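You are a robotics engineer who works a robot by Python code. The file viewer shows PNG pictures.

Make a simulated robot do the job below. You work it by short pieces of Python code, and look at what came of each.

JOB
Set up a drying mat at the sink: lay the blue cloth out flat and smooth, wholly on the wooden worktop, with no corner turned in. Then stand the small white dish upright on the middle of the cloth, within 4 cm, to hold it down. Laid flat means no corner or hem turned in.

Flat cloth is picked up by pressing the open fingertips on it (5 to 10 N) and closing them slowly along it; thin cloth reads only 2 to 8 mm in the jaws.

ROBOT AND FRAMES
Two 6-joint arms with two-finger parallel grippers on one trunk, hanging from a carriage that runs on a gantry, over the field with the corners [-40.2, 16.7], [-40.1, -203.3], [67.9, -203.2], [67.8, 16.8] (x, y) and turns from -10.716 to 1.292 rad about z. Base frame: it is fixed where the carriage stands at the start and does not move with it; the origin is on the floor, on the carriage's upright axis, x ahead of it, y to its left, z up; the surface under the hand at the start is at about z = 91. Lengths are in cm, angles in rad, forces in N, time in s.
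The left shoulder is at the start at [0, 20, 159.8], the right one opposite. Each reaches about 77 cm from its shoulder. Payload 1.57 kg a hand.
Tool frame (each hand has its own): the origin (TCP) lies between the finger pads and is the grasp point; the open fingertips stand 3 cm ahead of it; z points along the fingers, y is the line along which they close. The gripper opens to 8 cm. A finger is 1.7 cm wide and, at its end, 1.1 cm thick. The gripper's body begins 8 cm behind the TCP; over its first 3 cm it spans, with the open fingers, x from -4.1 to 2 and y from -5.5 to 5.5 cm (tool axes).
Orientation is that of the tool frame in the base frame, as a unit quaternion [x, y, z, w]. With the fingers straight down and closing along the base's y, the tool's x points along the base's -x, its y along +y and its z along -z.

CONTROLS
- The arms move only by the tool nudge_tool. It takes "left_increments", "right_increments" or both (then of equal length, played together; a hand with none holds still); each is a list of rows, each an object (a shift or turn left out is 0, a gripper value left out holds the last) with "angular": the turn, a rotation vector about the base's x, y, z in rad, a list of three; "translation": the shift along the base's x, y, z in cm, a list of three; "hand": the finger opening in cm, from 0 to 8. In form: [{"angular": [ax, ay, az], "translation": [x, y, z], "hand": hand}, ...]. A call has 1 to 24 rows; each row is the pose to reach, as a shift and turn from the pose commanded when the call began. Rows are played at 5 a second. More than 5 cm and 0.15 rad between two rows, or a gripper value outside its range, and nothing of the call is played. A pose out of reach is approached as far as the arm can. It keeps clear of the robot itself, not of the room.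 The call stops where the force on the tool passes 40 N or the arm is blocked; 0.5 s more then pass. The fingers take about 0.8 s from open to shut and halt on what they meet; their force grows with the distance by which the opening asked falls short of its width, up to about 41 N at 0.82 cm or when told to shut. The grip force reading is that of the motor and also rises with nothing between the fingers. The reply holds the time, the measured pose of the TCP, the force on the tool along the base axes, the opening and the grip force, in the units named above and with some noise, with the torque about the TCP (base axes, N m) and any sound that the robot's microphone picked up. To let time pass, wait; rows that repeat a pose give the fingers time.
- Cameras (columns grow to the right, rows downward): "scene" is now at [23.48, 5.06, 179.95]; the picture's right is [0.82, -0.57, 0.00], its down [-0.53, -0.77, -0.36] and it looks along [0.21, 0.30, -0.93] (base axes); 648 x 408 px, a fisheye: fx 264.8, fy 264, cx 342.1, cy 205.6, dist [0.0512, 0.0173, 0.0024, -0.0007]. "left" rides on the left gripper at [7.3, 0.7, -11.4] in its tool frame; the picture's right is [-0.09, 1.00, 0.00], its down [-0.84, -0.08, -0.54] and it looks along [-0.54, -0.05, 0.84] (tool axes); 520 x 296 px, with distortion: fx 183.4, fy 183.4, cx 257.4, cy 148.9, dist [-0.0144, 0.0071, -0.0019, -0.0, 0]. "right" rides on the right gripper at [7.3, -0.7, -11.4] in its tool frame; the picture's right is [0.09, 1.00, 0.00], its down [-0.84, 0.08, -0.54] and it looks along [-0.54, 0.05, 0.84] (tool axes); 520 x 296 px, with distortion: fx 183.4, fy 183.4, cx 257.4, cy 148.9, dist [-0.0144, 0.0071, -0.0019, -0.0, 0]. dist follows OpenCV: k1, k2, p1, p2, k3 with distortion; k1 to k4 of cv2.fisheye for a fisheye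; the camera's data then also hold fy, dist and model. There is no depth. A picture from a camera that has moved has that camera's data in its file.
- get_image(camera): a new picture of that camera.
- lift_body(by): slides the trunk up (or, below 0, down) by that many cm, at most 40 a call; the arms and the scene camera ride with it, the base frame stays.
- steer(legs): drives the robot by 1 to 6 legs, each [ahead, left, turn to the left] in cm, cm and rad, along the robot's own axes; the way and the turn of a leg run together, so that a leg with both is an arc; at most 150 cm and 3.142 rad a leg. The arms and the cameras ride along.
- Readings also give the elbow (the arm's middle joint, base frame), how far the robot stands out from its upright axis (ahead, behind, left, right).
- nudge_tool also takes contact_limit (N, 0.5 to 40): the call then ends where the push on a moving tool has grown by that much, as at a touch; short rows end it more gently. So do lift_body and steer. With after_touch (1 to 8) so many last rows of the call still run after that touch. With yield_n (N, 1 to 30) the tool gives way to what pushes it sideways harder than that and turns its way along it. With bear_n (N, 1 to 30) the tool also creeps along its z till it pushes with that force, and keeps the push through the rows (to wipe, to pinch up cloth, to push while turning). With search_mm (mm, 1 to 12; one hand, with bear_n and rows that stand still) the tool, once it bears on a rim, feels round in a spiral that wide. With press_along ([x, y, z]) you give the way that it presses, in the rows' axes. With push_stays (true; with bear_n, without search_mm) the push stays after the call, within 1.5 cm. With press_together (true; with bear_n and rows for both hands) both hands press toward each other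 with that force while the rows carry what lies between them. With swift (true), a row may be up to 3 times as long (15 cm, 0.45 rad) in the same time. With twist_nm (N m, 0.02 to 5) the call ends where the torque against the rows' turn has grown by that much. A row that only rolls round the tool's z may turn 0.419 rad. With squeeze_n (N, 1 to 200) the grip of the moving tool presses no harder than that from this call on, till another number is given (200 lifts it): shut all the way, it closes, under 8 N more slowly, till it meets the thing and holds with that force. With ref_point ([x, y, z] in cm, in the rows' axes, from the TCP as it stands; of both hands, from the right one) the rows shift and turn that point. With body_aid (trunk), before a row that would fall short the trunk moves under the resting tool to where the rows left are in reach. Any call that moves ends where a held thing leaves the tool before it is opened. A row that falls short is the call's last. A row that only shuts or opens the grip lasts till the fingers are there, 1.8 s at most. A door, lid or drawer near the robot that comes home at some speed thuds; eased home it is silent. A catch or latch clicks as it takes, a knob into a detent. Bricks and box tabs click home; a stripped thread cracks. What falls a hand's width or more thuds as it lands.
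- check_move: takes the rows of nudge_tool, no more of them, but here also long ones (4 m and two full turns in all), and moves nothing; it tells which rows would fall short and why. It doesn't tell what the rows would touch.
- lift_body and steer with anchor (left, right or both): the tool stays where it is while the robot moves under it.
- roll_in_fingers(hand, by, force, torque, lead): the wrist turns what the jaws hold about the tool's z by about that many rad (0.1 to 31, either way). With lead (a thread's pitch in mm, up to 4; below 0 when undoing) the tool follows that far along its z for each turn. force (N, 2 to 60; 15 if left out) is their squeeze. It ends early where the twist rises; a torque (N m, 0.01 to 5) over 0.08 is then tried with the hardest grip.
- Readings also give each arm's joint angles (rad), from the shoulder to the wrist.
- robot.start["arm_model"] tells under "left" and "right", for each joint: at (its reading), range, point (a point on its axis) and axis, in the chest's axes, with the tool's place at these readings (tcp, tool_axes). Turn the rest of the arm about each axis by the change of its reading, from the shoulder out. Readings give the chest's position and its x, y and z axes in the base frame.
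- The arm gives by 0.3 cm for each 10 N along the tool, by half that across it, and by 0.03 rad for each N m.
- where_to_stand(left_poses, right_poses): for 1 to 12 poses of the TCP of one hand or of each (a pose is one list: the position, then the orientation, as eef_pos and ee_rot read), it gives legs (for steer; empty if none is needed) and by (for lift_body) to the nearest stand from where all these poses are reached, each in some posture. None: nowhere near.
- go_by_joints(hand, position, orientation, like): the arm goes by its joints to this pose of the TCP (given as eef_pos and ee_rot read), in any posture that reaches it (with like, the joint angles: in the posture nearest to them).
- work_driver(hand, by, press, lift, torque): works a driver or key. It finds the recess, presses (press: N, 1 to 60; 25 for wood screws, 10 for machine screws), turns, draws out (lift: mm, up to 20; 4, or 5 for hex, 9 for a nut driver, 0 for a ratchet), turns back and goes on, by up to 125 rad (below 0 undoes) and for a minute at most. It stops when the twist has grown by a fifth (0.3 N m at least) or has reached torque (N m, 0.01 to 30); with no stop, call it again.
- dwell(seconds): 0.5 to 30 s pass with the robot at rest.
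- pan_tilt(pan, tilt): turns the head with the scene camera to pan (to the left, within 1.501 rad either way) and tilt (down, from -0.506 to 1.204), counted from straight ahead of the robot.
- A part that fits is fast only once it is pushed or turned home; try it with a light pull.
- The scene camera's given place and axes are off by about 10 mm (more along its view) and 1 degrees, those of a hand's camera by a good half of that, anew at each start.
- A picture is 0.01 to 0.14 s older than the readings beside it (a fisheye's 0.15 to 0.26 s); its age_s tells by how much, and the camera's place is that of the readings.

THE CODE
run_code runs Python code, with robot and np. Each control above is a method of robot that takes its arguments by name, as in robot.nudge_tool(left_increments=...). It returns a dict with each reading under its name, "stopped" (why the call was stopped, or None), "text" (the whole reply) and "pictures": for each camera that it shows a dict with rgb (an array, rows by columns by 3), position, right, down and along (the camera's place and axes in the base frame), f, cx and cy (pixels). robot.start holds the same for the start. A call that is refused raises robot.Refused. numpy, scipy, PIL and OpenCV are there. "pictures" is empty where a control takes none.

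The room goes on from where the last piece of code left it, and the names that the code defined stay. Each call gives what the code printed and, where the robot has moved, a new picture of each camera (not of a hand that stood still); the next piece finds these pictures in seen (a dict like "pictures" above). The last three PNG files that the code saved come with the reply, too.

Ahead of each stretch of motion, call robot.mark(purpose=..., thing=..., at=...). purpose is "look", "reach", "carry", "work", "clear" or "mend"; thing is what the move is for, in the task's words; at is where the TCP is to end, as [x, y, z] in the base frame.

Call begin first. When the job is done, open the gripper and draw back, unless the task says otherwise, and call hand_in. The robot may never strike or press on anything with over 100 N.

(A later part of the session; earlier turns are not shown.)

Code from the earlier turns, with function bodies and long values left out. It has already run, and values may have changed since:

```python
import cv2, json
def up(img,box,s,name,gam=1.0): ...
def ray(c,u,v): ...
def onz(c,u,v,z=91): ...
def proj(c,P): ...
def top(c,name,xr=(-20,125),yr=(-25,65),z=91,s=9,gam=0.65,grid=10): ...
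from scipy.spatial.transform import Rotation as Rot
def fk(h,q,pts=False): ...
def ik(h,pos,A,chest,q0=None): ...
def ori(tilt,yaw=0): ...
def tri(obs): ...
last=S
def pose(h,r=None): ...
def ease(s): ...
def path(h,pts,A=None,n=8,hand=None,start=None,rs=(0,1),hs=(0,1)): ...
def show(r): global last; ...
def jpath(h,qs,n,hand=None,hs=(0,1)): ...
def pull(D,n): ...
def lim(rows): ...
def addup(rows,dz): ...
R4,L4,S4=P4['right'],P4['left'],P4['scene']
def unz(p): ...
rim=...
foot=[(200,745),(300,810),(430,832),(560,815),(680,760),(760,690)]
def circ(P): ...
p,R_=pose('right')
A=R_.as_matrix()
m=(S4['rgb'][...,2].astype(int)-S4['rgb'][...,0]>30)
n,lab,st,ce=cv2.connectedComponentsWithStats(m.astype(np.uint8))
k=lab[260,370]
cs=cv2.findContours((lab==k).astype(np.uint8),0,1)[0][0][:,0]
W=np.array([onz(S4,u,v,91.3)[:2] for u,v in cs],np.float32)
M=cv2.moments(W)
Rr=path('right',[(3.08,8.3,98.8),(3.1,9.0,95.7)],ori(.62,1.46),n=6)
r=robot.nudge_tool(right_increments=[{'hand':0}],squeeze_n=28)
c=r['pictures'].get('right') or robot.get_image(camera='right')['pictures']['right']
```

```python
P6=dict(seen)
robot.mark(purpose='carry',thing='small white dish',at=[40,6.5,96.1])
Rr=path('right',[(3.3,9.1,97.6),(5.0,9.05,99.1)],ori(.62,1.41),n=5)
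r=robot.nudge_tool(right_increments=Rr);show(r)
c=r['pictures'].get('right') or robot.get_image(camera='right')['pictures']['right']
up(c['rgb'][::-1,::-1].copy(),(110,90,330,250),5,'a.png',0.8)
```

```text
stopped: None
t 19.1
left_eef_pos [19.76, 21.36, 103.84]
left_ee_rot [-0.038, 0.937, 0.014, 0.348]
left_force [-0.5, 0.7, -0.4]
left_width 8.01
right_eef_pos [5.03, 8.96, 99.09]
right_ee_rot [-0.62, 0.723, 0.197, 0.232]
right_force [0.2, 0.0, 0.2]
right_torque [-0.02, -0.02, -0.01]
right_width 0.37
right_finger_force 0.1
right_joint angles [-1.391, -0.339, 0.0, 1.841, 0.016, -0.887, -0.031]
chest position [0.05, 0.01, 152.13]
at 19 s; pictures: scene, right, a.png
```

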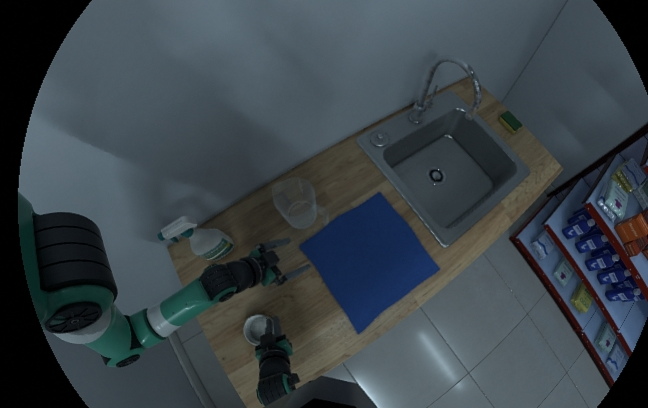

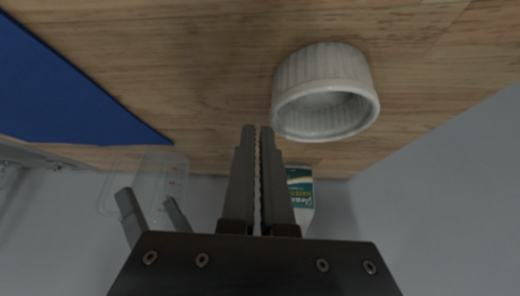

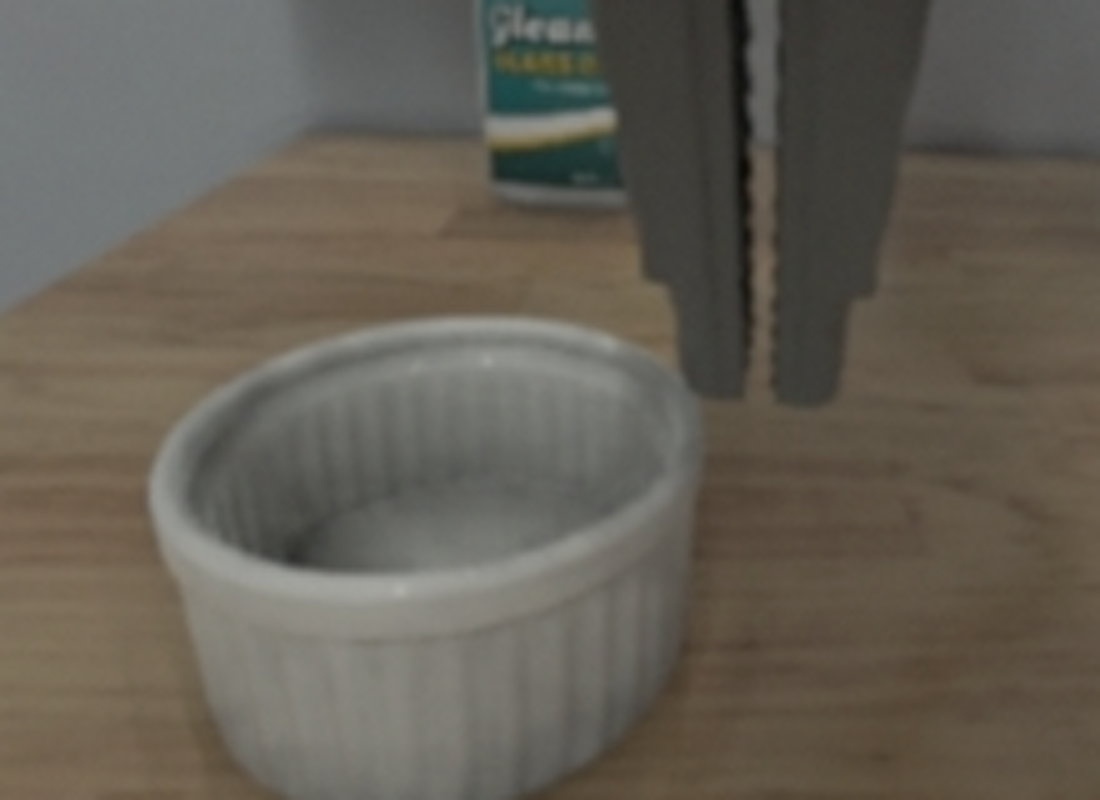

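```python
print(r['text'])
P7=dict(seen);R7=P7['right']
up(R7['rgb'][::-1,::-1].copy(),(120,140,270,265),8,'a.png',0.8)
for tilt in (0,.1,.2,.3):
    for cz in (156,158,160,162):
        out=[]
        for rad,z in ((26,95),(30.5,95),(30.5,97.5),(35,97.5),(40,95.5),(40,97.5)):
            q,e=ik('right',np.array([rad,-19.96,z]),ori(tilt,0),np.array([0,0,cz]),[0,0,0,1.2,0,-.8,0])
            out.append('%5.2f/%4.2f/%3.1f'%(q[5],q[3],e))
        print(tilt,cz,*out)
```

```text
t: 19.1
left_eef_pos: [19.76, 21.36, 103.84]
left_ee_rot: [-0.038, 0.937, 0.014, 0.348]
left_force: [-0.5, 0.7, -0.4]
left_torque: [0.02, -0.03, -0.01]
left_width: 8.01
left_finger_force: 0.1
left_joint angles: [0.058, -0.735, 0.0, 2.169, -0.021, -0.723, 0.033]
left_elbow: [-17.36, 18.77, 127.52]
right_eef_pos: [5.03, 8.96, 99.09]
right_ee_rot: [-0.62, 0.723, 0.197, 0.232]
right_force: [0.2, 0.0, 0.2]
right_torque: [-0.02, -0.02, -0.01]
right_width: 0.37
right_finger_force: 0.1
right_joint angles: [-1.391, -0.339, 0.0, 1.841, 0.016, -0.887, -0.031]
right_elbow: [-1.11, -27.19, 122.14]
right joints allow a turn about the tool's z of: [2.967, -2.967]
trunk travel left (down, up): [-52.0, 11.6]
robot x, y, heading: [-0.17, -0.01, 0.001]
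stands out: [27.7, 23.8, 26.9, 32.3]
chest position: [0.05, 0.01, 152.13]
chest axes: [[1.0, 0.0, 0.0], [0.0, 1.0, 0.0], [0.0, 0.0, 1.0]]
head pan, tilt: [0.969, 1.201]
0 156 -0.96/1.26/5.6 -0.85/0.03/3.8 -0.96/1.16/7.0 -0.91/0.03/2.8 -0.92/0.25/0.7 -0.86/0.03/0.1
0 158 -0.96/1.09/4.2 -0.96/0.43/2.8 -0.87/0.03/4.1 -0.84/0.03/1.8 -0.85/0.25/1.9 -0.92/0.25/0.7
0 160 -0.96/0.91/2.6 -0.96/0.59/1.1 -0.96/0.36/3.1 -0.96/0.39/0.8 -0.79/0.25/3.1 -0.85/0.25/1.9
0 162 -0.96/0.81/0.9 -0.86/0.45/0.0 -0.96/0.57/1.5 -0.82/0.25/0.4 -0.73/0.25/4.3 -0.79/0.25/3.1
0.1 156 -0.96/1.36/4.0 -0.96/1.14/3.8 -0.96/1.31/5.4 -0.83/0.03/4.1 -0.96/0.49/0.2 -0.96/0.36/1.5
0.1 158 -0.96/1.24/2.8 -0.96/0.99/2.3 -0.96/1.17/4.2 -0.96/0.61/3.0 -0.77/0.25/0.7 -0.96/0.49/0.2
0.1 160 -0.96/1.11/1.4 -0.96/0.89/0.7 -0.96/1.03/2.7 -0.96/0.69/1.3 -0.70/0.25/2.0 -0.77/0.25/0.7
0.1 162 -0.95/1.00/0.0 -0.87/0.71/0.0 -0.96/0.91/1.1 -0.91/0.61/0.0 -0.64/0.25/3.3 -0.70/0.25/2.0
0.2 156 -0.96/1.44/2.4 -0.96/1.26/2.3 -0.96/1.40/3.8 -0.96/1.18/3.5 -0.96/0.74/0.3 -0.96/0.76/2.0
0.2 158 -0.96/1.33/1.2 -0.96/1.15/1.0 -0.96/1.29/2.6 -0.96/1.05/2.1 -0.80/0.49/0.0 -0.96/0.74/0.3
0.2 160 -0.96/1.22/0.0 -0.93/1.03/0.0 -0.96/1.18/1.4 -0.96/0.95/0.5 -0.61/0.25/1.0 -0.80/0.49/0.0
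0.2 162 -0.85/1.07/0.0 -0.80/0.84/0.0 -0.96/1.07/0.0 -0.87/0.79/0.0 -0.55/0.25/2.4 -0.61/0.25/1.0
0.3 156 -0.96/1.50/0.7 -0.96/1.35/0.7 -0.96/1.47/2.2 -0.96/1.29/2.0 -0.92/0.91/0.0 -0.96/1.02/1.0
0.3 158 -0.93/1.39/0.0 -0.92/1.24/0.0 -0.96/1.37/1.0 -0.96/1.19/0.7 -0.78/0.70/0.0 -0.92/0.91/0.0
0.3 160 -0.83/1.26/0.0 -0.82/1.09/0.0 -0.95/1.27/0.0 -0.91/1.07/0.0 -0.50/0.25/0.2 -0.78/0.70/0.0
0.3 162 -0.73/1.10/0.0 -0.69/0.91/0.0 -0.84/1.13/0.0 -0.79/0.89/0.0 -0.44/0.25/1.7 -0.50/0.25/0.2
at 19 s; pictures: a.png
```

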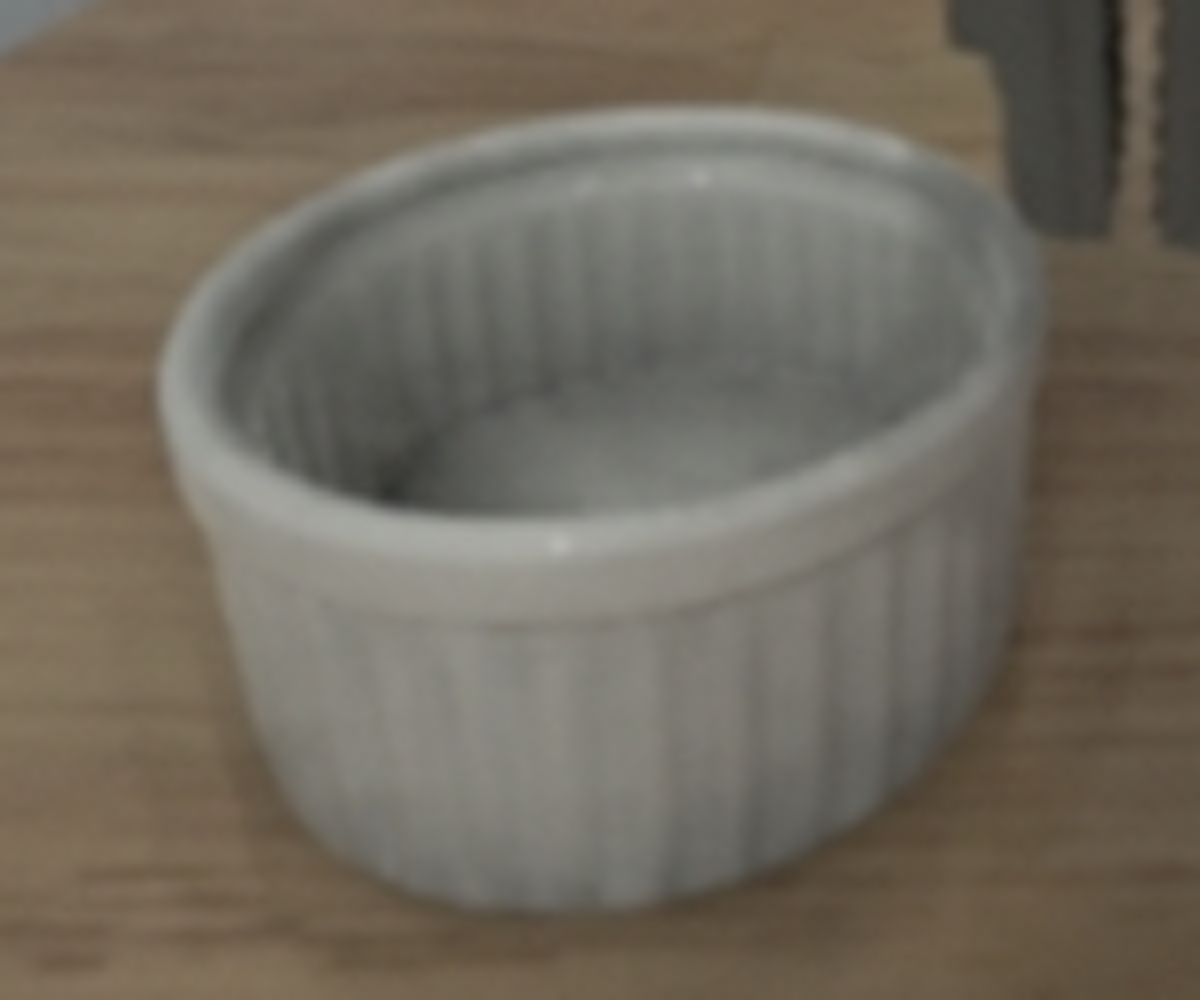

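```python
def unz2(p): return (519-(120+(p[0]+.5)/8-.5),295-(140+(p[1]+.5)/8-.5))
rim=[(185,385),(270,250),(430,165),(600,125),(750,120),(900,152),(1010,240),(1015,340),(950,415),(800,485),(560,540),(380,525),(240,470)]
foot=[(300,830),(400,890),(550,912),(700,890),(850,830),(970,720)]
for z in (95.2,95.5,95.8): print(z,circ([onz(R7,*unz2(p),z) for p in rim]))
print('foot',circ([onz(R7,*unz2(p),91.1) for p in foot]))
def ori2(tilt,yaw,roll=0):
    return (Rot.from_rotvec([0,0,yaw])*Rot.from_rotvec([roll,0,0])).as_matrix()@ori(tilt,0)
print(ori2(.18,1.46,.05)[:,2])
for cz in (162,162.6):
  for nm,p,t,yaw,bx in (('pre',(3.1,9.5,99.5),.32,1.47,0),('pick',(3.1,10.9,95.2),.18,1.47,0),('lift',(3.1,10.9,97.9),.24,1.47,0),('over',(42.5,9,97.9),.24,1.06,26),('place',(42.5,9,95.5),.18,1.06,26),('out',(42,8,100),.35,1.06,26)):
    print(cz,nm,*ik('right',np.array(p),ori2(t,yaw,.05),np.array([bx,0,cz]),[-yaw,0,0,1.0,0,-.8,0]))
```

```text
95.2 (array([-0.44, 11.5 ]), np.float64(4.41), np.float64(0.045))
95.5 (array([-0.31, 11.  ]), np.float64(4.27), np.float64(0.043))
95.8 (array([-0.18, 10.5 ]), np.float64(4.12), np.float64(0.042))
foot (array([-0.38, 11.15]), np.float64(4.45), np.float64(0.016))
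[-0.03  0.18 -0.98]
162 pre [-1.42 -0.06  0.    1.31  0.08 -0.93 -0.08] 1.5156752134114687e-14
162 pick [-1.43  0.19  0.    0.8   0.08 -0.82 -0.08] 7.262555023596042e-15
162 lift [-1.43  0.07  0.    1.1   0.07 -0.93 -0.07] 3.3728976800114394e-10
162 over [-1.01  0.16  0.    0.98  0.08 -0.9  -0.08] 4.0892634510129856e-14
162 place [-1.01  0.3   0.    0.64  0.08 -0.77 -0.1 ] 2.806984978992404e-10
162 out [-1.01 -0.    0.    1.25  0.08 -0.9  -0.09] 3.227330323320564e-14
162.6 pre [-1.42 -0.05  0.    1.27  0.08 -0.9  -0.09] 1.8735624467205452e-14
162.6 pick [-1.43  0.22  0.    0.72  0.08 -0.77 -0.09] 2.167737250451279e-14
162.6 lift [-1.43  0.08  0.    1.05  0.07 -0.9  -0.08] 8.165483833918133e-09
162.6 over [-1.01  0.17  0.    0.93  0.08 -0.86 -0.09] 2.2484034961596722e-12
162.6 place [-1.01  0.35  0.    0.53  0.09 -0.7  -0.1 ] 2.3233136610910534e-13
162.6 out [-1.01  0.01  0.    1.21  0.09 -0.87 -0.09] 2.939665222271594e-14
at 19 s; pictures: none, as the robot has not moved
```

```python
robot.mark(purpose='mend',thing='small white dish',at=[3.75,10.3,95.3])
r=robot.lift_body(by=10.3);show(r)
ch=np.array(last['chest position'])
q1,e1=ik('right',np.array([3.85,9.8,100.5]),ori2(.36,1.46,.05),ch,last['right_joint angles'])
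q2,e2=ik('right',np.array([3.75,10.3,95.3]),ori2(.18,1.46,.05),ch,q1)
print(q1,q2,e1,e2)
Rr=jpath('right',[q1,q2],10,hand=4.0,hs=(0,.3))
p0=pose('right')[0]
for a in Rr: print(p0+a['translation'],np.array(a['angular']),a['hand'])
print(lim(Rr),robot.check_move(right_increments=Rr)['text'])
```

```text
stopped: the held thing left the tool; the commanded pose is now the measured one
t 20.1
left_eef_pos [19.72, 21.36, 105.36]
left_ee_rot [-0.038, 0.937, 0.014, 0.348]
left_force [-0.6, -0.4, 0.1]
left_width 8.01
right_eef_pos [4.99, 8.98, 100.7]
right_ee_rot [-0.62, 0.723, 0.197, 0.232]
right_force [0.3, 0.1, 0.1]
right_torque [0.0, 0.01, -0.01]
right_width 0.0
right_finger_force 26.7
right_joint angles [-1.391, -0.34, 0.0, 1.854, 0.016, -0.897, -0.031]
chest position [0.13, -0.01, 153.34]
[-1.41 -0.27  0.    1.76  0.07 -0.96 -0.06] [-1.42 -0.09  0.    1.41  0.06 -0.96 -0.06] 3.935151630228524 4.439521244554019
[  4.54   9.1  100.22] [-0.02  0.02  0.01] 0.8533333333333334
[ 3.93  9.23 99.54] [-0.05  0.04  0.03] 2.0266666666666673
[ 3.53  9.5  98.81] [-0.08  0.05  0.04] 3.4400000000000004
[ 3.52  9.97 98.07] [-0.09  0.05  0.04] 4.0
[ 3.52 10.35 97.21] [-0.12  0.06  0.04] 4.0
[ 3.51 10.6  96.26] [-0.14  0.06  0.05] 4.0
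[ 3.5  10.71 95.27] [-0.17  0.07  0.05] 4.0
[ 3.5  10.67 94.32] [-0.2   0.07  0.05] 4.0
[ 3.5  10.54 93.48] [-0.23  0.07  0.05] 4.0
[ 3.5  10.38 92.84] [-0.25  0.08  0.05] 4.0
(np.float64(0.9932516464904041), np.float64(0.03945487070078525)) every row is in reach
at 20 s; pictures: scene, right, left
```

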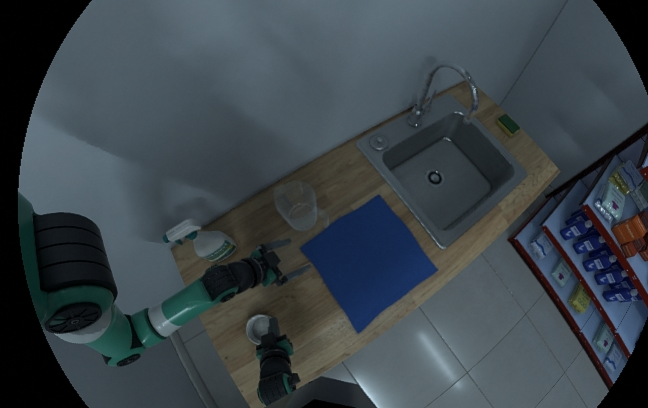

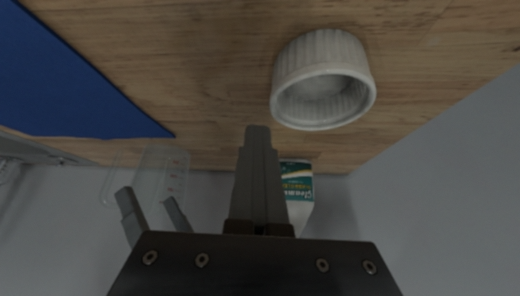

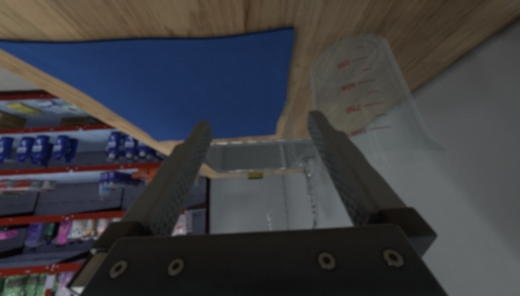

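```python
robot.mark(purpose='mend',thing='small white dish',at=[3.75,10.3,95.3])
r=robot.lift_body(by=9.1);show(r)
ch=np.array(last['chest position'])
q1,e1=ik('right',np.array([3.85,9.8,100.5]),ori2(.36,1.46,.05),ch,last['right_joint angles'])
q2,e2=ik('right',np.array([3.75,10.3,95.3]),ori2(.18,1.46,.05),ch,q1)
print(q1,q2,e1,e2)
Rr=jpath('right',[q1,q2],10,hand=4.0,hs=(0,.3))
p0=pose('right')[0]
for a in Rr: print(p0+a['translation'],np.array(a['angular']),a['hand'])
print(lim(Rr),robot.check_move(right_increments=Rr)['text'])
```

```text
stopped: None
t 21.8
left_eef_pos [19.69, 21.48, 114.38]
left_ee_rot [-0.038, 0.937, 0.014, 0.348]
left_force [-0.2, -0.4, 0.9]
left_width 8.01
right_eef_pos [4.91, 9.06, 109.69]
right_ee_rot [-0.62, 0.723, 0.197, 0.232]
right_force [0.0, 0.4, 0.2]
right_torque [0.01, -0.01, -0.02]
right_width 0.0
right_finger_force 26.5
right_joint angles [-1.393, -0.339, 0.0, 1.852, 0.016, -0.895, -0.03]
chest position [0.05, 0.07, 162.42]
[-1.39 -0.09  0.    1.34  0.09 -0.9  -0.1 ] [-1.41  0.18  0.    0.8   0.08 -0.81 -0.1 ] 2.4481813921789164e-14 1.1458925442224663e-12
[  4.71   9.25 108.25] [-0.03  0.01  0.01] 0.8533333333333334
[  4.43   9.47 106.38] [-0.08  0.03  0.02] 2.0266666666666673
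[  4.13   9.67 104.31] [-0.13  0.05  0.04] 3.4400000000000004
[  3.88   9.78 102.23] [-0.19  0.07  0.05] 4.0
[  3.78   9.75 100.27] [-0.26  0.09  0.05] 4.0
[ 3.76  9.76 98.61] [-0.31  0.1   0.05] 4.0
[ 3.73  9.88 97.32] [-0.35  0.1   0.05] 4.0
[ 3.71 10.05 96.36] [-0.39  0.11  0.05] 4.0
[ 3.69 10.18 95.69] [-0.41  0.11  0.05] 4.0
[ 3.69 10.26 95.27] [-0.43  0.11  0.05] 4.0
(np.float64(2.1048531885365347), np.float64(0.06533997254942064)) every row is in reach
at 22 s; pictures: scene, right, left
```

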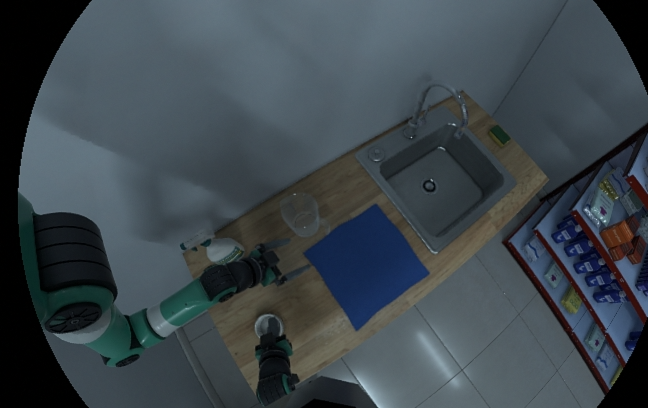

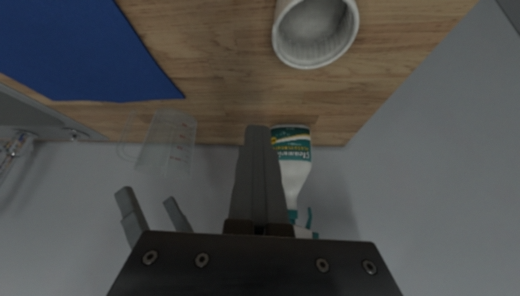

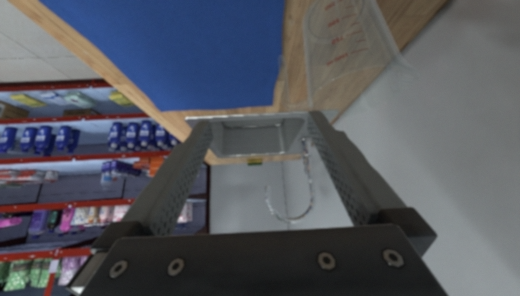

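```python
P8=dict(seen)
r=robot.nudge_tool(right_increments=Rr,squeeze_n=200);show(r)
c=r['pictures'].get('right') or robot.get_image(camera='right')['pictures']['right']
up(c['rgb'][::-1,::-1].copy(),(110,90,330,250),5,'a.png',0.8)
```

```text
stopped: None
t 24.3
left_eef_pos [19.69, 21.49, 114.42]
left_ee_rot [-0.038, 0.937, 0.014, 0.348]
left_force [-0.3, 0.6, 0.1]
left_width 8.01
right_eef_pos [3.76, 10.29, 95.32]
right_ee_rot [-0.662, 0.743, 0.08, 0.053]
right_force [-0.4, -0.2, -0.1]
right_torque [0.0, 0.0, 0.0]
right_width 3.99
right_finger_force 0.1
right_joint angles [-1.407, 0.178, 0.0, 0.806, 0.079, -0.803, -0.096]
chest position [0.05, 0.08, 162.42]
at 24 s; pictures: scene, right, a.png
```

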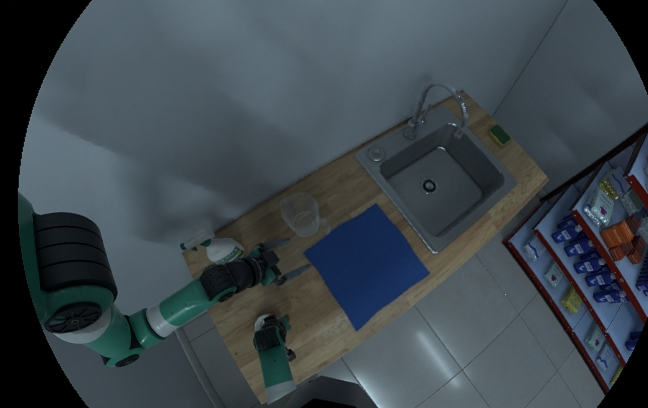

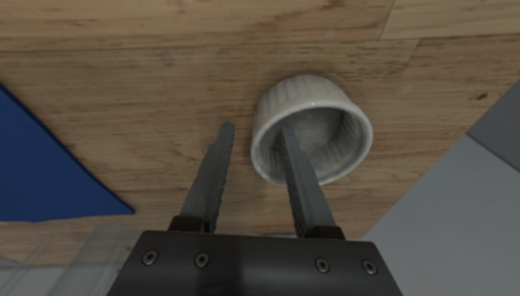

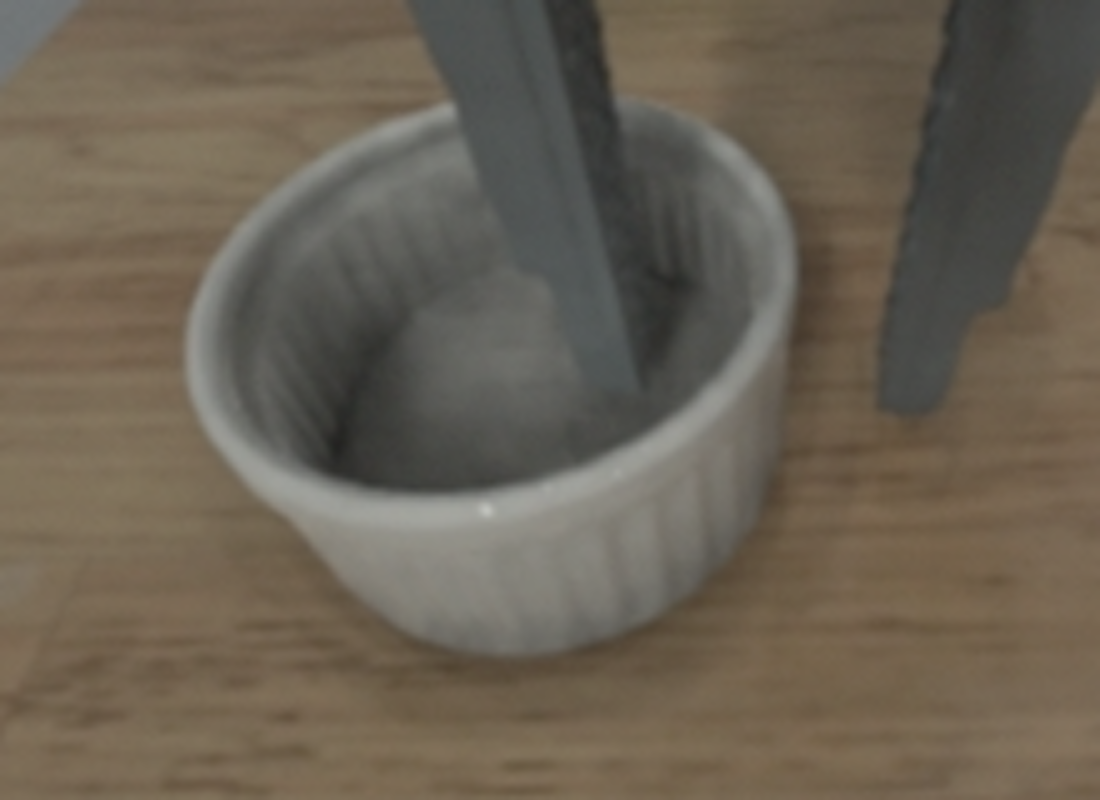

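```python
P9=dict(seen)
r=robot.nudge_tool(right_increments=[{'hand':0}]);show(r)
cg=r['pictures'].get('right') or robot.get_image(camera='right')['pictures']['right']
up(cg['rgb'][::-1,::-1].copy(),(110,90,330,250),4,'a.png',0.8)
if 0.1<r['right_width']<1.3:
    robot.mark(purpose='carry',thing='small white dish',at=[42.5,9,95.6])
    Rr=path('right',[(3.76,10.3,98.1)],ori2(.24,1.46,.05),n=5)
    for a in Rr: a['hand']=0
    r=robot.nudge_tool(right_increments=Rr);show(r)
    c=r['pictures'].get('right') or robot.get_image(camera='right')['pictures']['right']
    up(c['rgb'][::-1,::-1].copy(),(110,90,330,250),4,'b.png',0.8)
```

```text
stopped: None
t 25.0
left_eef_pos [19.69, 21.49, 114.42]
left_ee_rot [-0.038, 0.937, 0.014, 0.348]
left_force [-0.3, 0.0, -0.4]
left_width 8.01
right_eef_pos [3.65, 10.13, 95.4]
right_ee_rot [-0.661, 0.744, 0.081, 0.052]
right_force [0.3, 0.8, 1.4]
right_torque [0.02, 0.18, -0.05]
right_width 0.63
right_finger_force 40.9
right_joint angles [-1.405, 0.171, 0.0, 0.819, 0.084, -0.81, -0.101]
chest position [0.05, 0.08, 162.43]
stopped: None
t 26.5
left_eef_pos [19.69, 21.47, 114.42]
left_ee_rot [-0.038, 0.937, 0.014, 0.348]
left_force [0.2, 0.3, 0.0]
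left_width 8.01
right_eef_pos [3.81, 10.37, 97.95]
right_ee_rot [-0.661, 0.741, 0.096, 0.071]
right_force [-0.3, 0.1, -1.2]
right_torque [-0.02, -0.07, 0.03]
right_width 0.62
right_finger_force 41.2
right_joint angles [-1.4, 0.063, 0.0, 1.094, 0.075, -0.93, -0.093]
chest position [0.05, 0.07, 162.42]
at 26 s; pictures: scene, right, a.png, b.png
```

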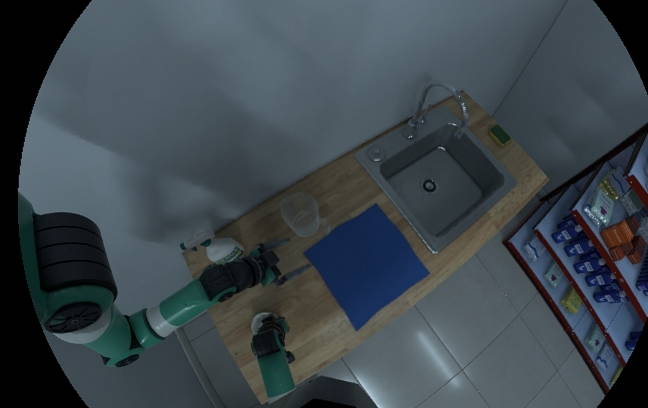

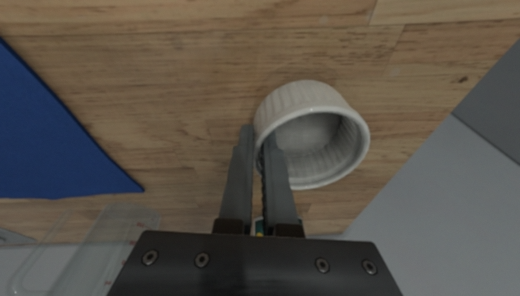

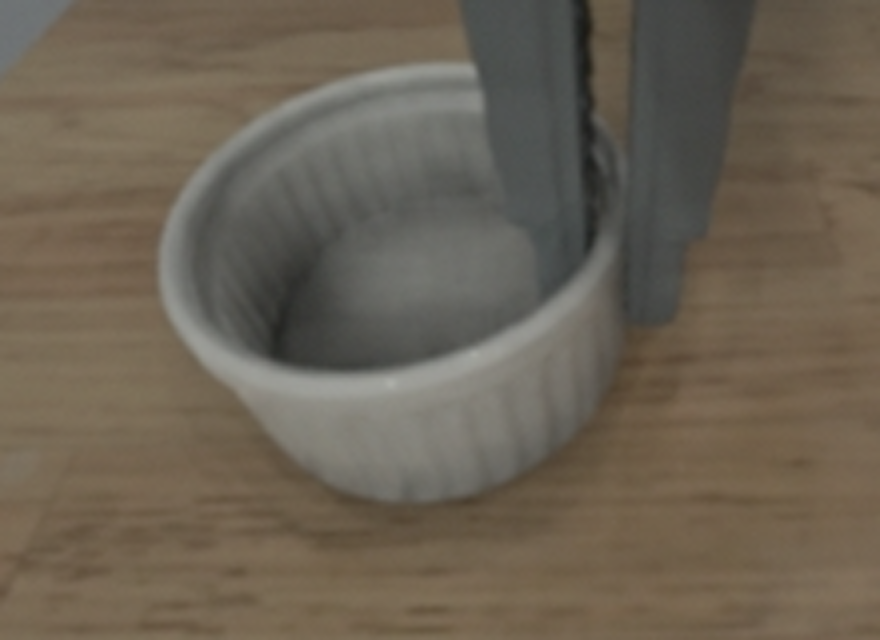

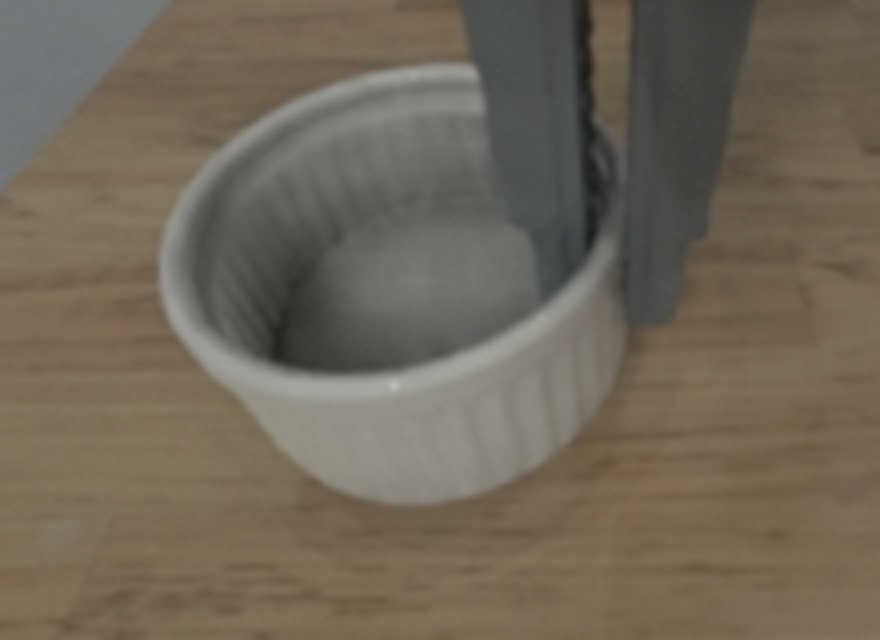

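```python
robot.mark(purpose='carry',thing='small white dish',at=[42,8.2,95.7])
r=robot.steer(legs=[[25,0,0]]);show(r);print(r['robot x, y, heading'])
assert r['stopped'] is None and r['right_width']>0.4
ch=np.array(last['chest position'])
p0=pose('right')[0]
q1,e1=ik('right',np.array([42,8.2,97.6]),ori2(.22,1.04,.05),ch,last['right_joint angles'])
print(q1,e1)
Rr=jpath('right',[q1],8,hand=None)
for a in Rr: a['hand']=0;print(p0+a['translation'],np.array(a['angular']))
print(lim(Rr),robot.check_move(right_increments=Rr)['text'])
```

```text
stopped: None
t 28.4
left_eef_pos [44.73, 21.49, 114.38]
left_ee_rot [-0.039, 0.937, 0.014, 0.348]
left_force [-0.2, -0.8, -0.3]
left_width 8.01
right_eef_pos [28.88, 10.42, 97.91]
right_ee_rot [-0.661, 0.741, 0.096, 0.071]
right_force [-0.6, 0.4, -1.9]
right_torque [-0.02, -0.06, 0.0]
right_width 0.62
right_finger_force 41.3
right_joint angles [-1.401, 0.063, 0.0, 1.094, 0.075, -0.929, -0.093]
chest position [25.17, 0.03, 162.37]
[25.03, -0.03, 0.0]
[-0.99  0.17  0.    0.94  0.08 -0.89 -0.09] 1.6889588218644687e-12
[29.96 10.46 97.86] [-0.    0.   -0.04]
[31.51 10.44 97.8 ] [-0.    0.   -0.09]
[33.37 10.31 97.74] [-0.    0.   -0.15]
[35.39 10.05 97.68] [-0.01  0.   -0.21]
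[37.41  9.64 97.62] [-0.01  0.   -0.28]
[39.27  9.14 97.58] [-0.01  0.   -0.34]
[40.81  8.63 97.55] [-0.01  0.01 -0.39]
[41.88  8.22 97.54] [-0.01  0.01 -0.42]
(np.float64(2.0614340854097355), np.float64(0.06497458646863724)) every row is in reach
at 28 s; pictures: scene, right, left
```

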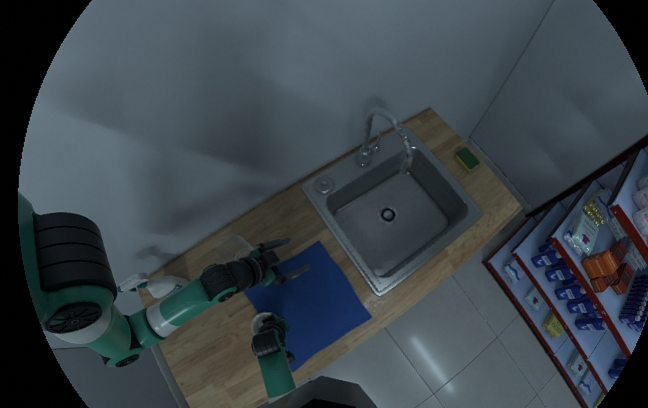

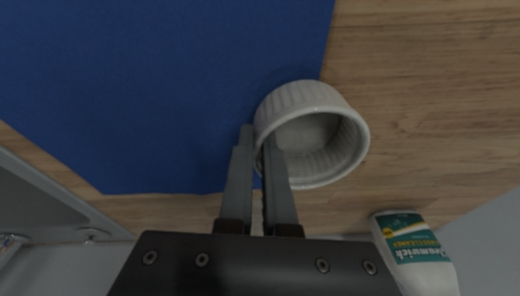

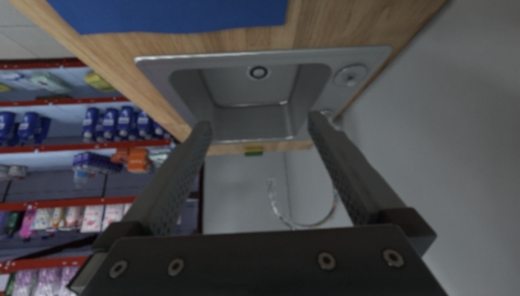

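```python
r=robot.nudge_tool(right_increments=Rr);show(r)
assert r['stopped'] is None and r['right_width']>0.4
Rd=path('right',[(42,8.2,95.35)],ori2(.18,1.04,.05),n=8,rs=(0,.6))
for a in Rd: a['hand']=0
r=robot.nudge_tool(right_increments=Rd,contact_limit=3);show(r)
c=robot.get_image(camera='scene')['pictures']['scene']
top(c,'a.png',xr=(10,75),yr=(-15,45),s=14,grid=5)
```

```text
stopped: None
t 30.6
left_eef_pos [44.77, 21.49, 114.37]
left_ee_rot [-0.039, 0.937, 0.014, 0.348]
left_force [0.3, 0.4, 0.2]
left_width 8.01
right_eef_pos [41.92, 8.19, 97.66]
right_ee_rot [-0.492, 0.864, 0.076, 0.081]
right_force [-0.1, 0.0, -2.5]
right_torque [-0.06, -0.07, 0.0]
right_width 0.62
right_finger_force 41.1
right_joint angles [-0.988, 0.169, 0.0, 0.939, 0.079, -0.897, -0.087]
chest position [25.22, 0.03, 162.37]
stopped: stopped in row 8 (right hand): the force on the tool changed by as much as was asked; the commanded pose now lies on the row's line, as far along as the tool got
t 32.7
left_eef_pos [44.9, 21.39, 114.35]
left_ee_rot [-0.039, 0.937, 0.014, 0.348]
left_force [-0.4, 0.7, -0.2]
left_width 8.01
right_eef_pos [42.04, 8.16, 95.91]
right_ee_rot [-0.492, 0.866, 0.066, 0.067]
right_force [-0.9, -0.1, 0.0]
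right_torque [0.0, 0.02, -0.02]
right_width 0.62
right_finger_force 40.9
right_joint angles [-0.991, 0.271, 0.0, 0.695, 0.08, -0.785, -0.093]
chest position [25.22, 0.04, 162.37]
at 33 s; pictures: scene, right, a.png
```

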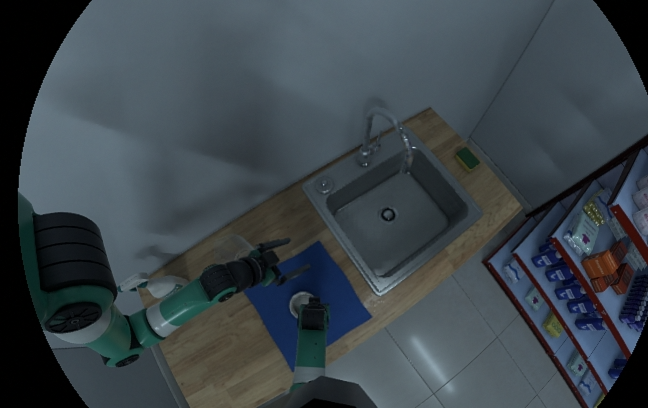

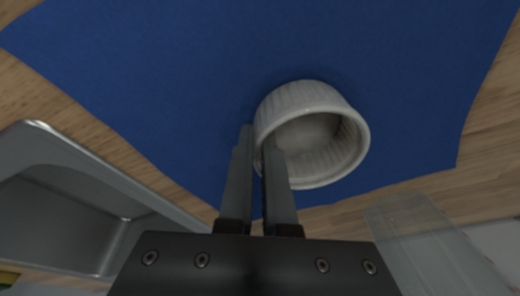

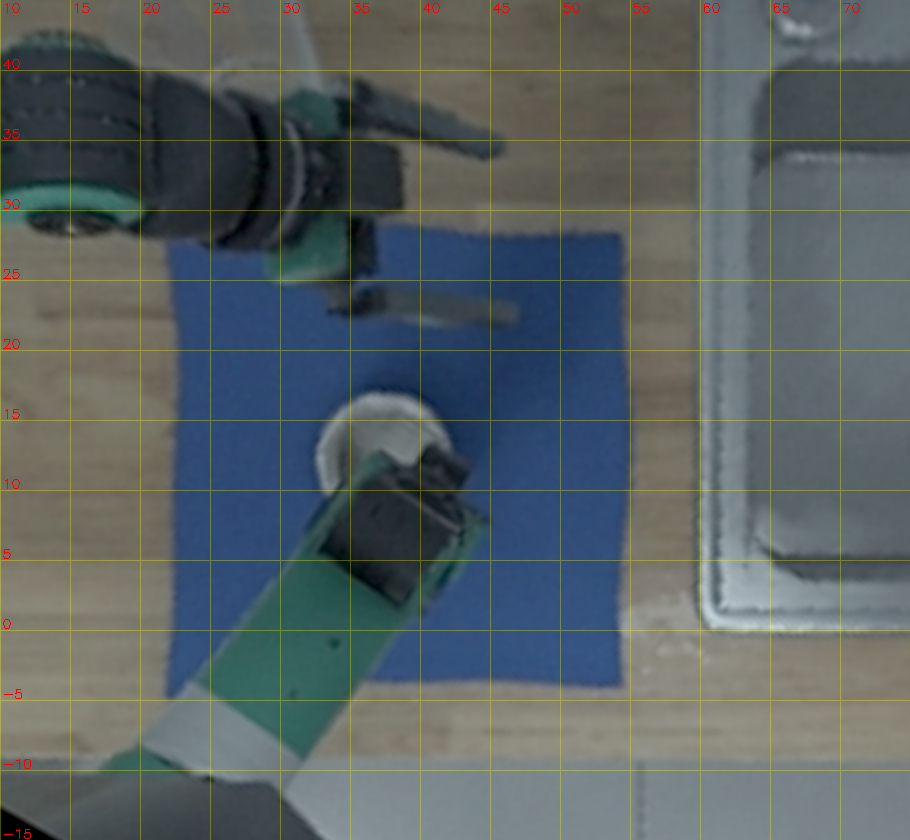

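```python
ch=np.array(last['chest position'])
q1,e1=ik('right',np.array([41.8,7.8,100.3]),ori2(.34,1.04,.05),ch,last['right_joint angles'])
q2,e2=ik('right',np.array([38,-1,106]),ori2(.55,1.0,.02),ch,q1)
q3,e3=ik('right',np.array([33.5,-7,111]),ori2(.62,1.0,0),ch,q2)
print(q1,q2,q3,e1,e2,e3)
Rr=jpath('right',[q1,q2,q3],12,hand=8)
p0=pose('right')[0]
for a in Rr:
    z=p0[2]+a['translation'][2]
    a['hand']=float(np.clip(3.5+(z-100.5)*1.0,3.5,8))
    print(p0+a['translation'],np.array(a['angular']),a['hand'])
ck=robot.check_move(right_increments=Rr)['text'];print(lim(Rr),ck)
assert 'every row' in ck and max(e1,e2,e3)<.3
robot.mark(purpose='clear',thing='small white dish',at=[33.5,-7,111])
r=robot.nudge_tool(right_increments=[{'hand':1.6},{'hand':2.6},{'hand':3.5},{'hand':3.5}]+Rr);show(r)
```

```text
[-0.99  0.01  0.    1.24  0.08 -0.91 -0.08] [-0.92 -0.48  0.    1.81  0.09 -0.79 -0.12] [-1.   -0.8   0.    2.1  -0.   -0.68  0.01] 1.2443355590114646e-13 3.1209078219312945e-14 1.3169849983064943e-11
[42.24  8.54 96.65] [ 0.02 -0.01 -0.  ] 3.5
[42.32  8.74 97.61] [ 0.05 -0.02 -0.  ] 3.5
[42.2   8.58 98.69] [ 0.08 -0.04 -0.  ] 3.5
[41.86  8.   99.88] [ 0.12 -0.07 -0.  ] 3.5
[ 41.35   6.87 101.14] [ 0.16 -0.1  -0.01] 4.13529902866388
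[ 40.73   4.81 102.39] [ 0.21 -0.14 -0.02] 5.387870275911723
[ 39.79   2.26 103.78] [ 0.25 -0.17 -0.04] 6.784560673412614
[ 38.49  -0.22 105.37] [ 0.28 -0.21 -0.05] 8.0
[ 36.95  -2.34 107.02] [ 0.31 -0.23 -0.05] 8.0
[ 35.48  -4.25 108.57] [ 0.33 -0.25 -0.05] 8.0
[ 34.26  -5.88 109.95] [ 0.34 -0.26 -0.05] 8.0
[ 33.38  -7.11 111.03] [ 0.35 -0.27 -0.05] 8.0
(np.float64(3.220514061318294), np.float64(0.06061569547378023)) every row is in reach
stopped: None
t 37.0
left_eef_pos [44.88, 21.36, 114.35]
left_ee_rot [-0.038, 0.937, 0.013, 0.348]
left_force [-0.1, 0.6, -1.0]
left_width 8.01
right_eef_pos [33.37, -6.92, 111.04]
right_ee_rot [-0.456, 0.837, 0.146, 0.266]
right_force [-0.1, -0.1, -0.8]
right_torque [-0.01, 0.01, 0.0]
right_width 7.99
right_finger_force 0.0
right_joint angles [-1.03, -0.803, 0.0, 2.098, -0.03, -0.677, 0.051]
chest position [25.21, 0.03, 162.37]
at 37 s; pictures: scene, right
```

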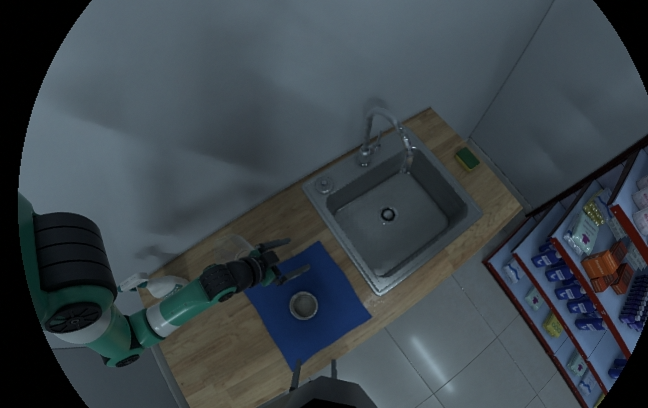

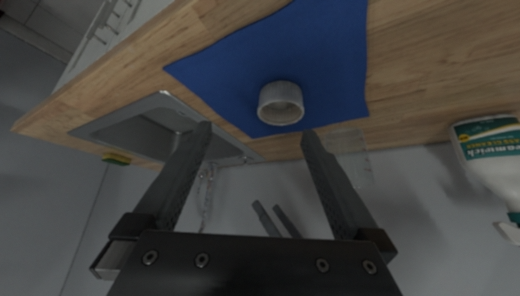

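```python
PF=dict(seen);SF,RF=PF['scene'],PF['right']
top(SF,'a.png',xr=(10,75),yr=(-15,45),s=14,grid=5,z=91.3)
top(RF,'b.png',xr=(10,75),yr=(-15,45),s=14,grid=5,z=91.3,gam=.7)
up(RF['rgb'][::-1,::-1].copy(),(110,100,380,296),5,'c.png',0.6)
g=SF['rgb'][285:327,283:325].astype(int);m=(g[...,2]-g[...,0]<18)
v,u=np.nonzero(m);print('dish centre (scene)',onz(SF,283+u.mean(),285+v.mean(),95))
```

```text
dish centre (scene) [38.   11.85 95.  ]
at 37 s; pictures: a.png, b.png, c.png
```

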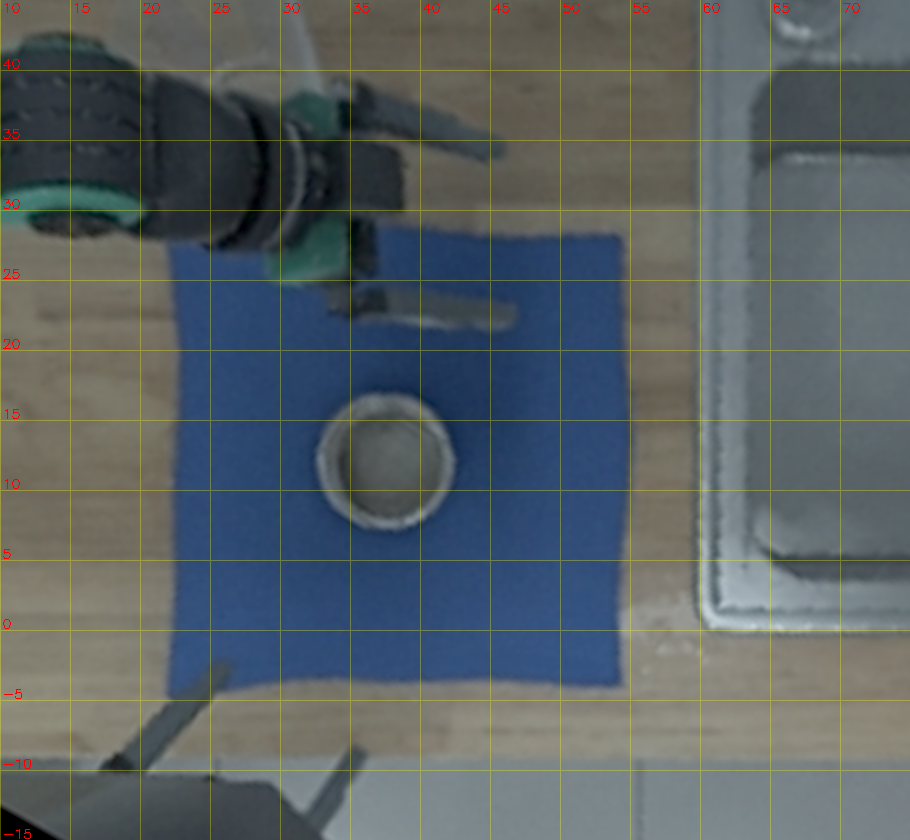

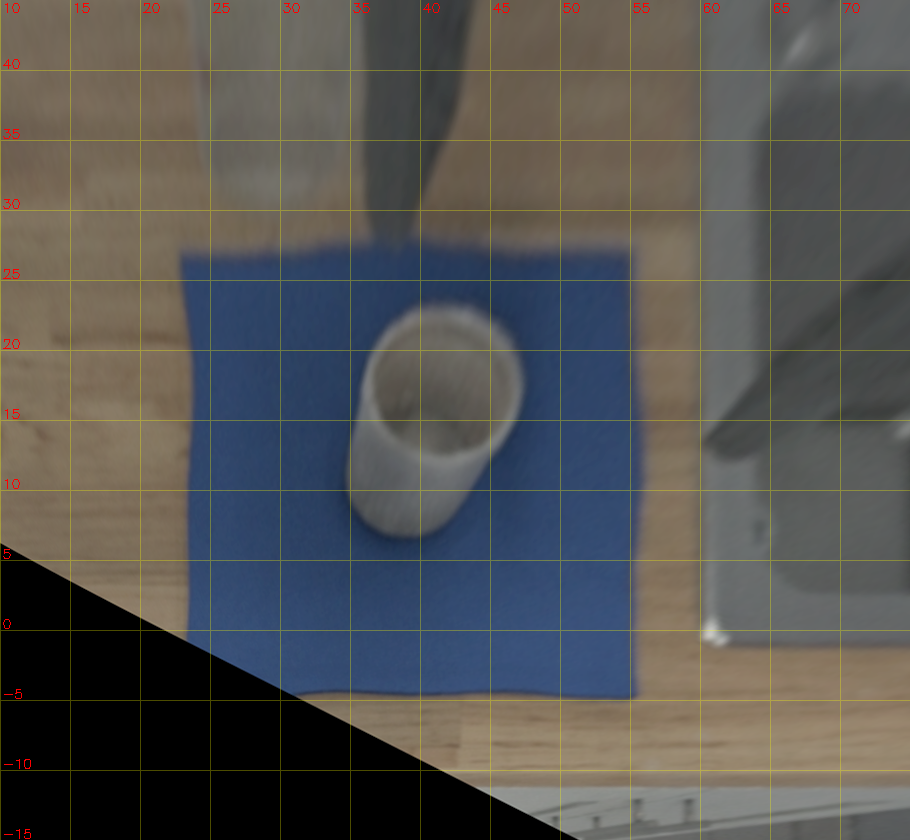

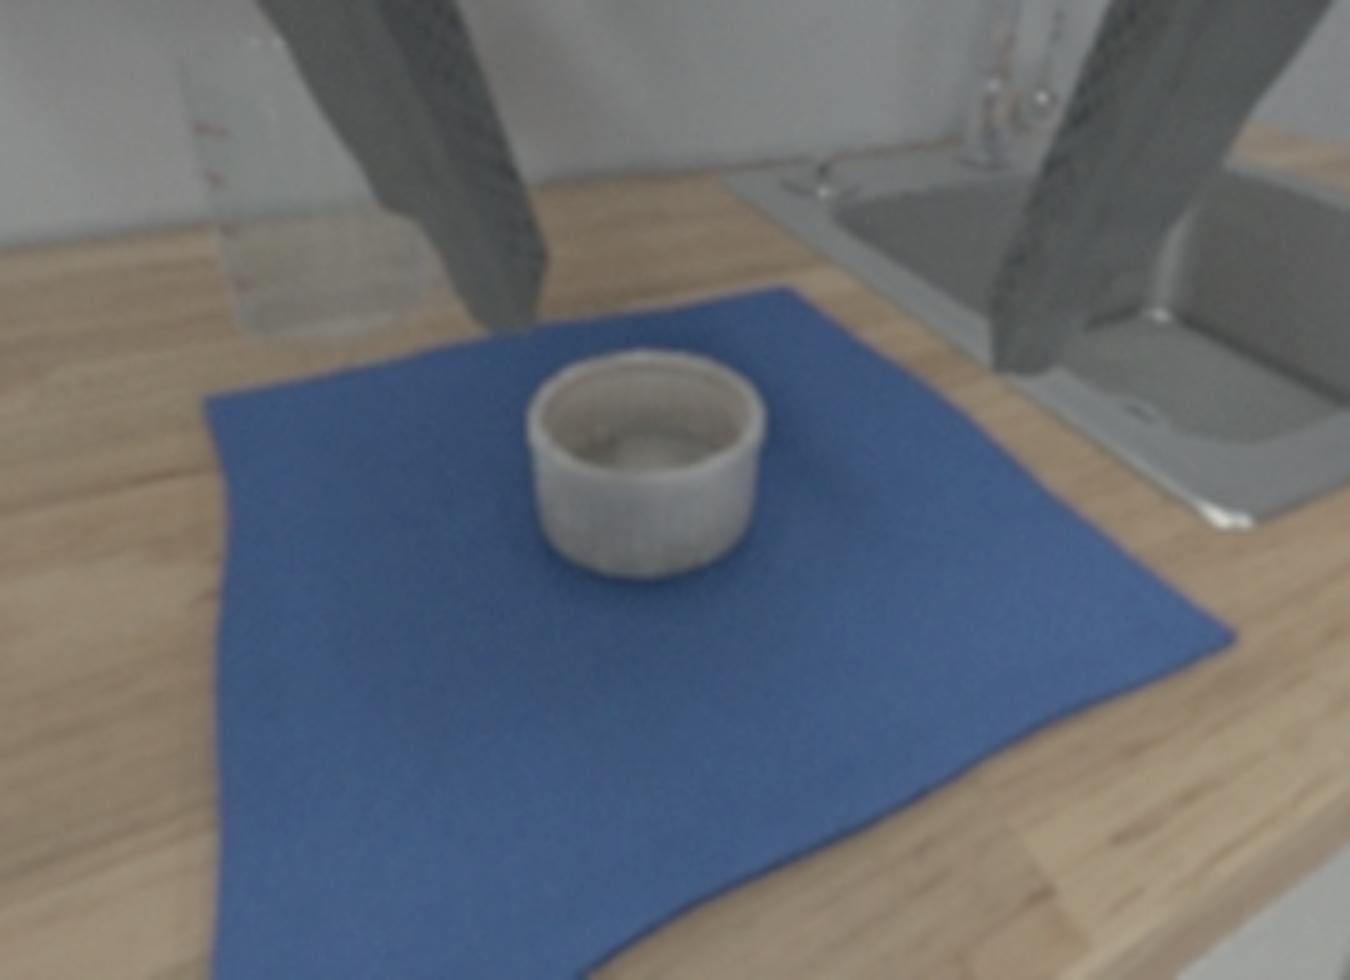

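Request:
hand_in()

```text
Handed in.
```

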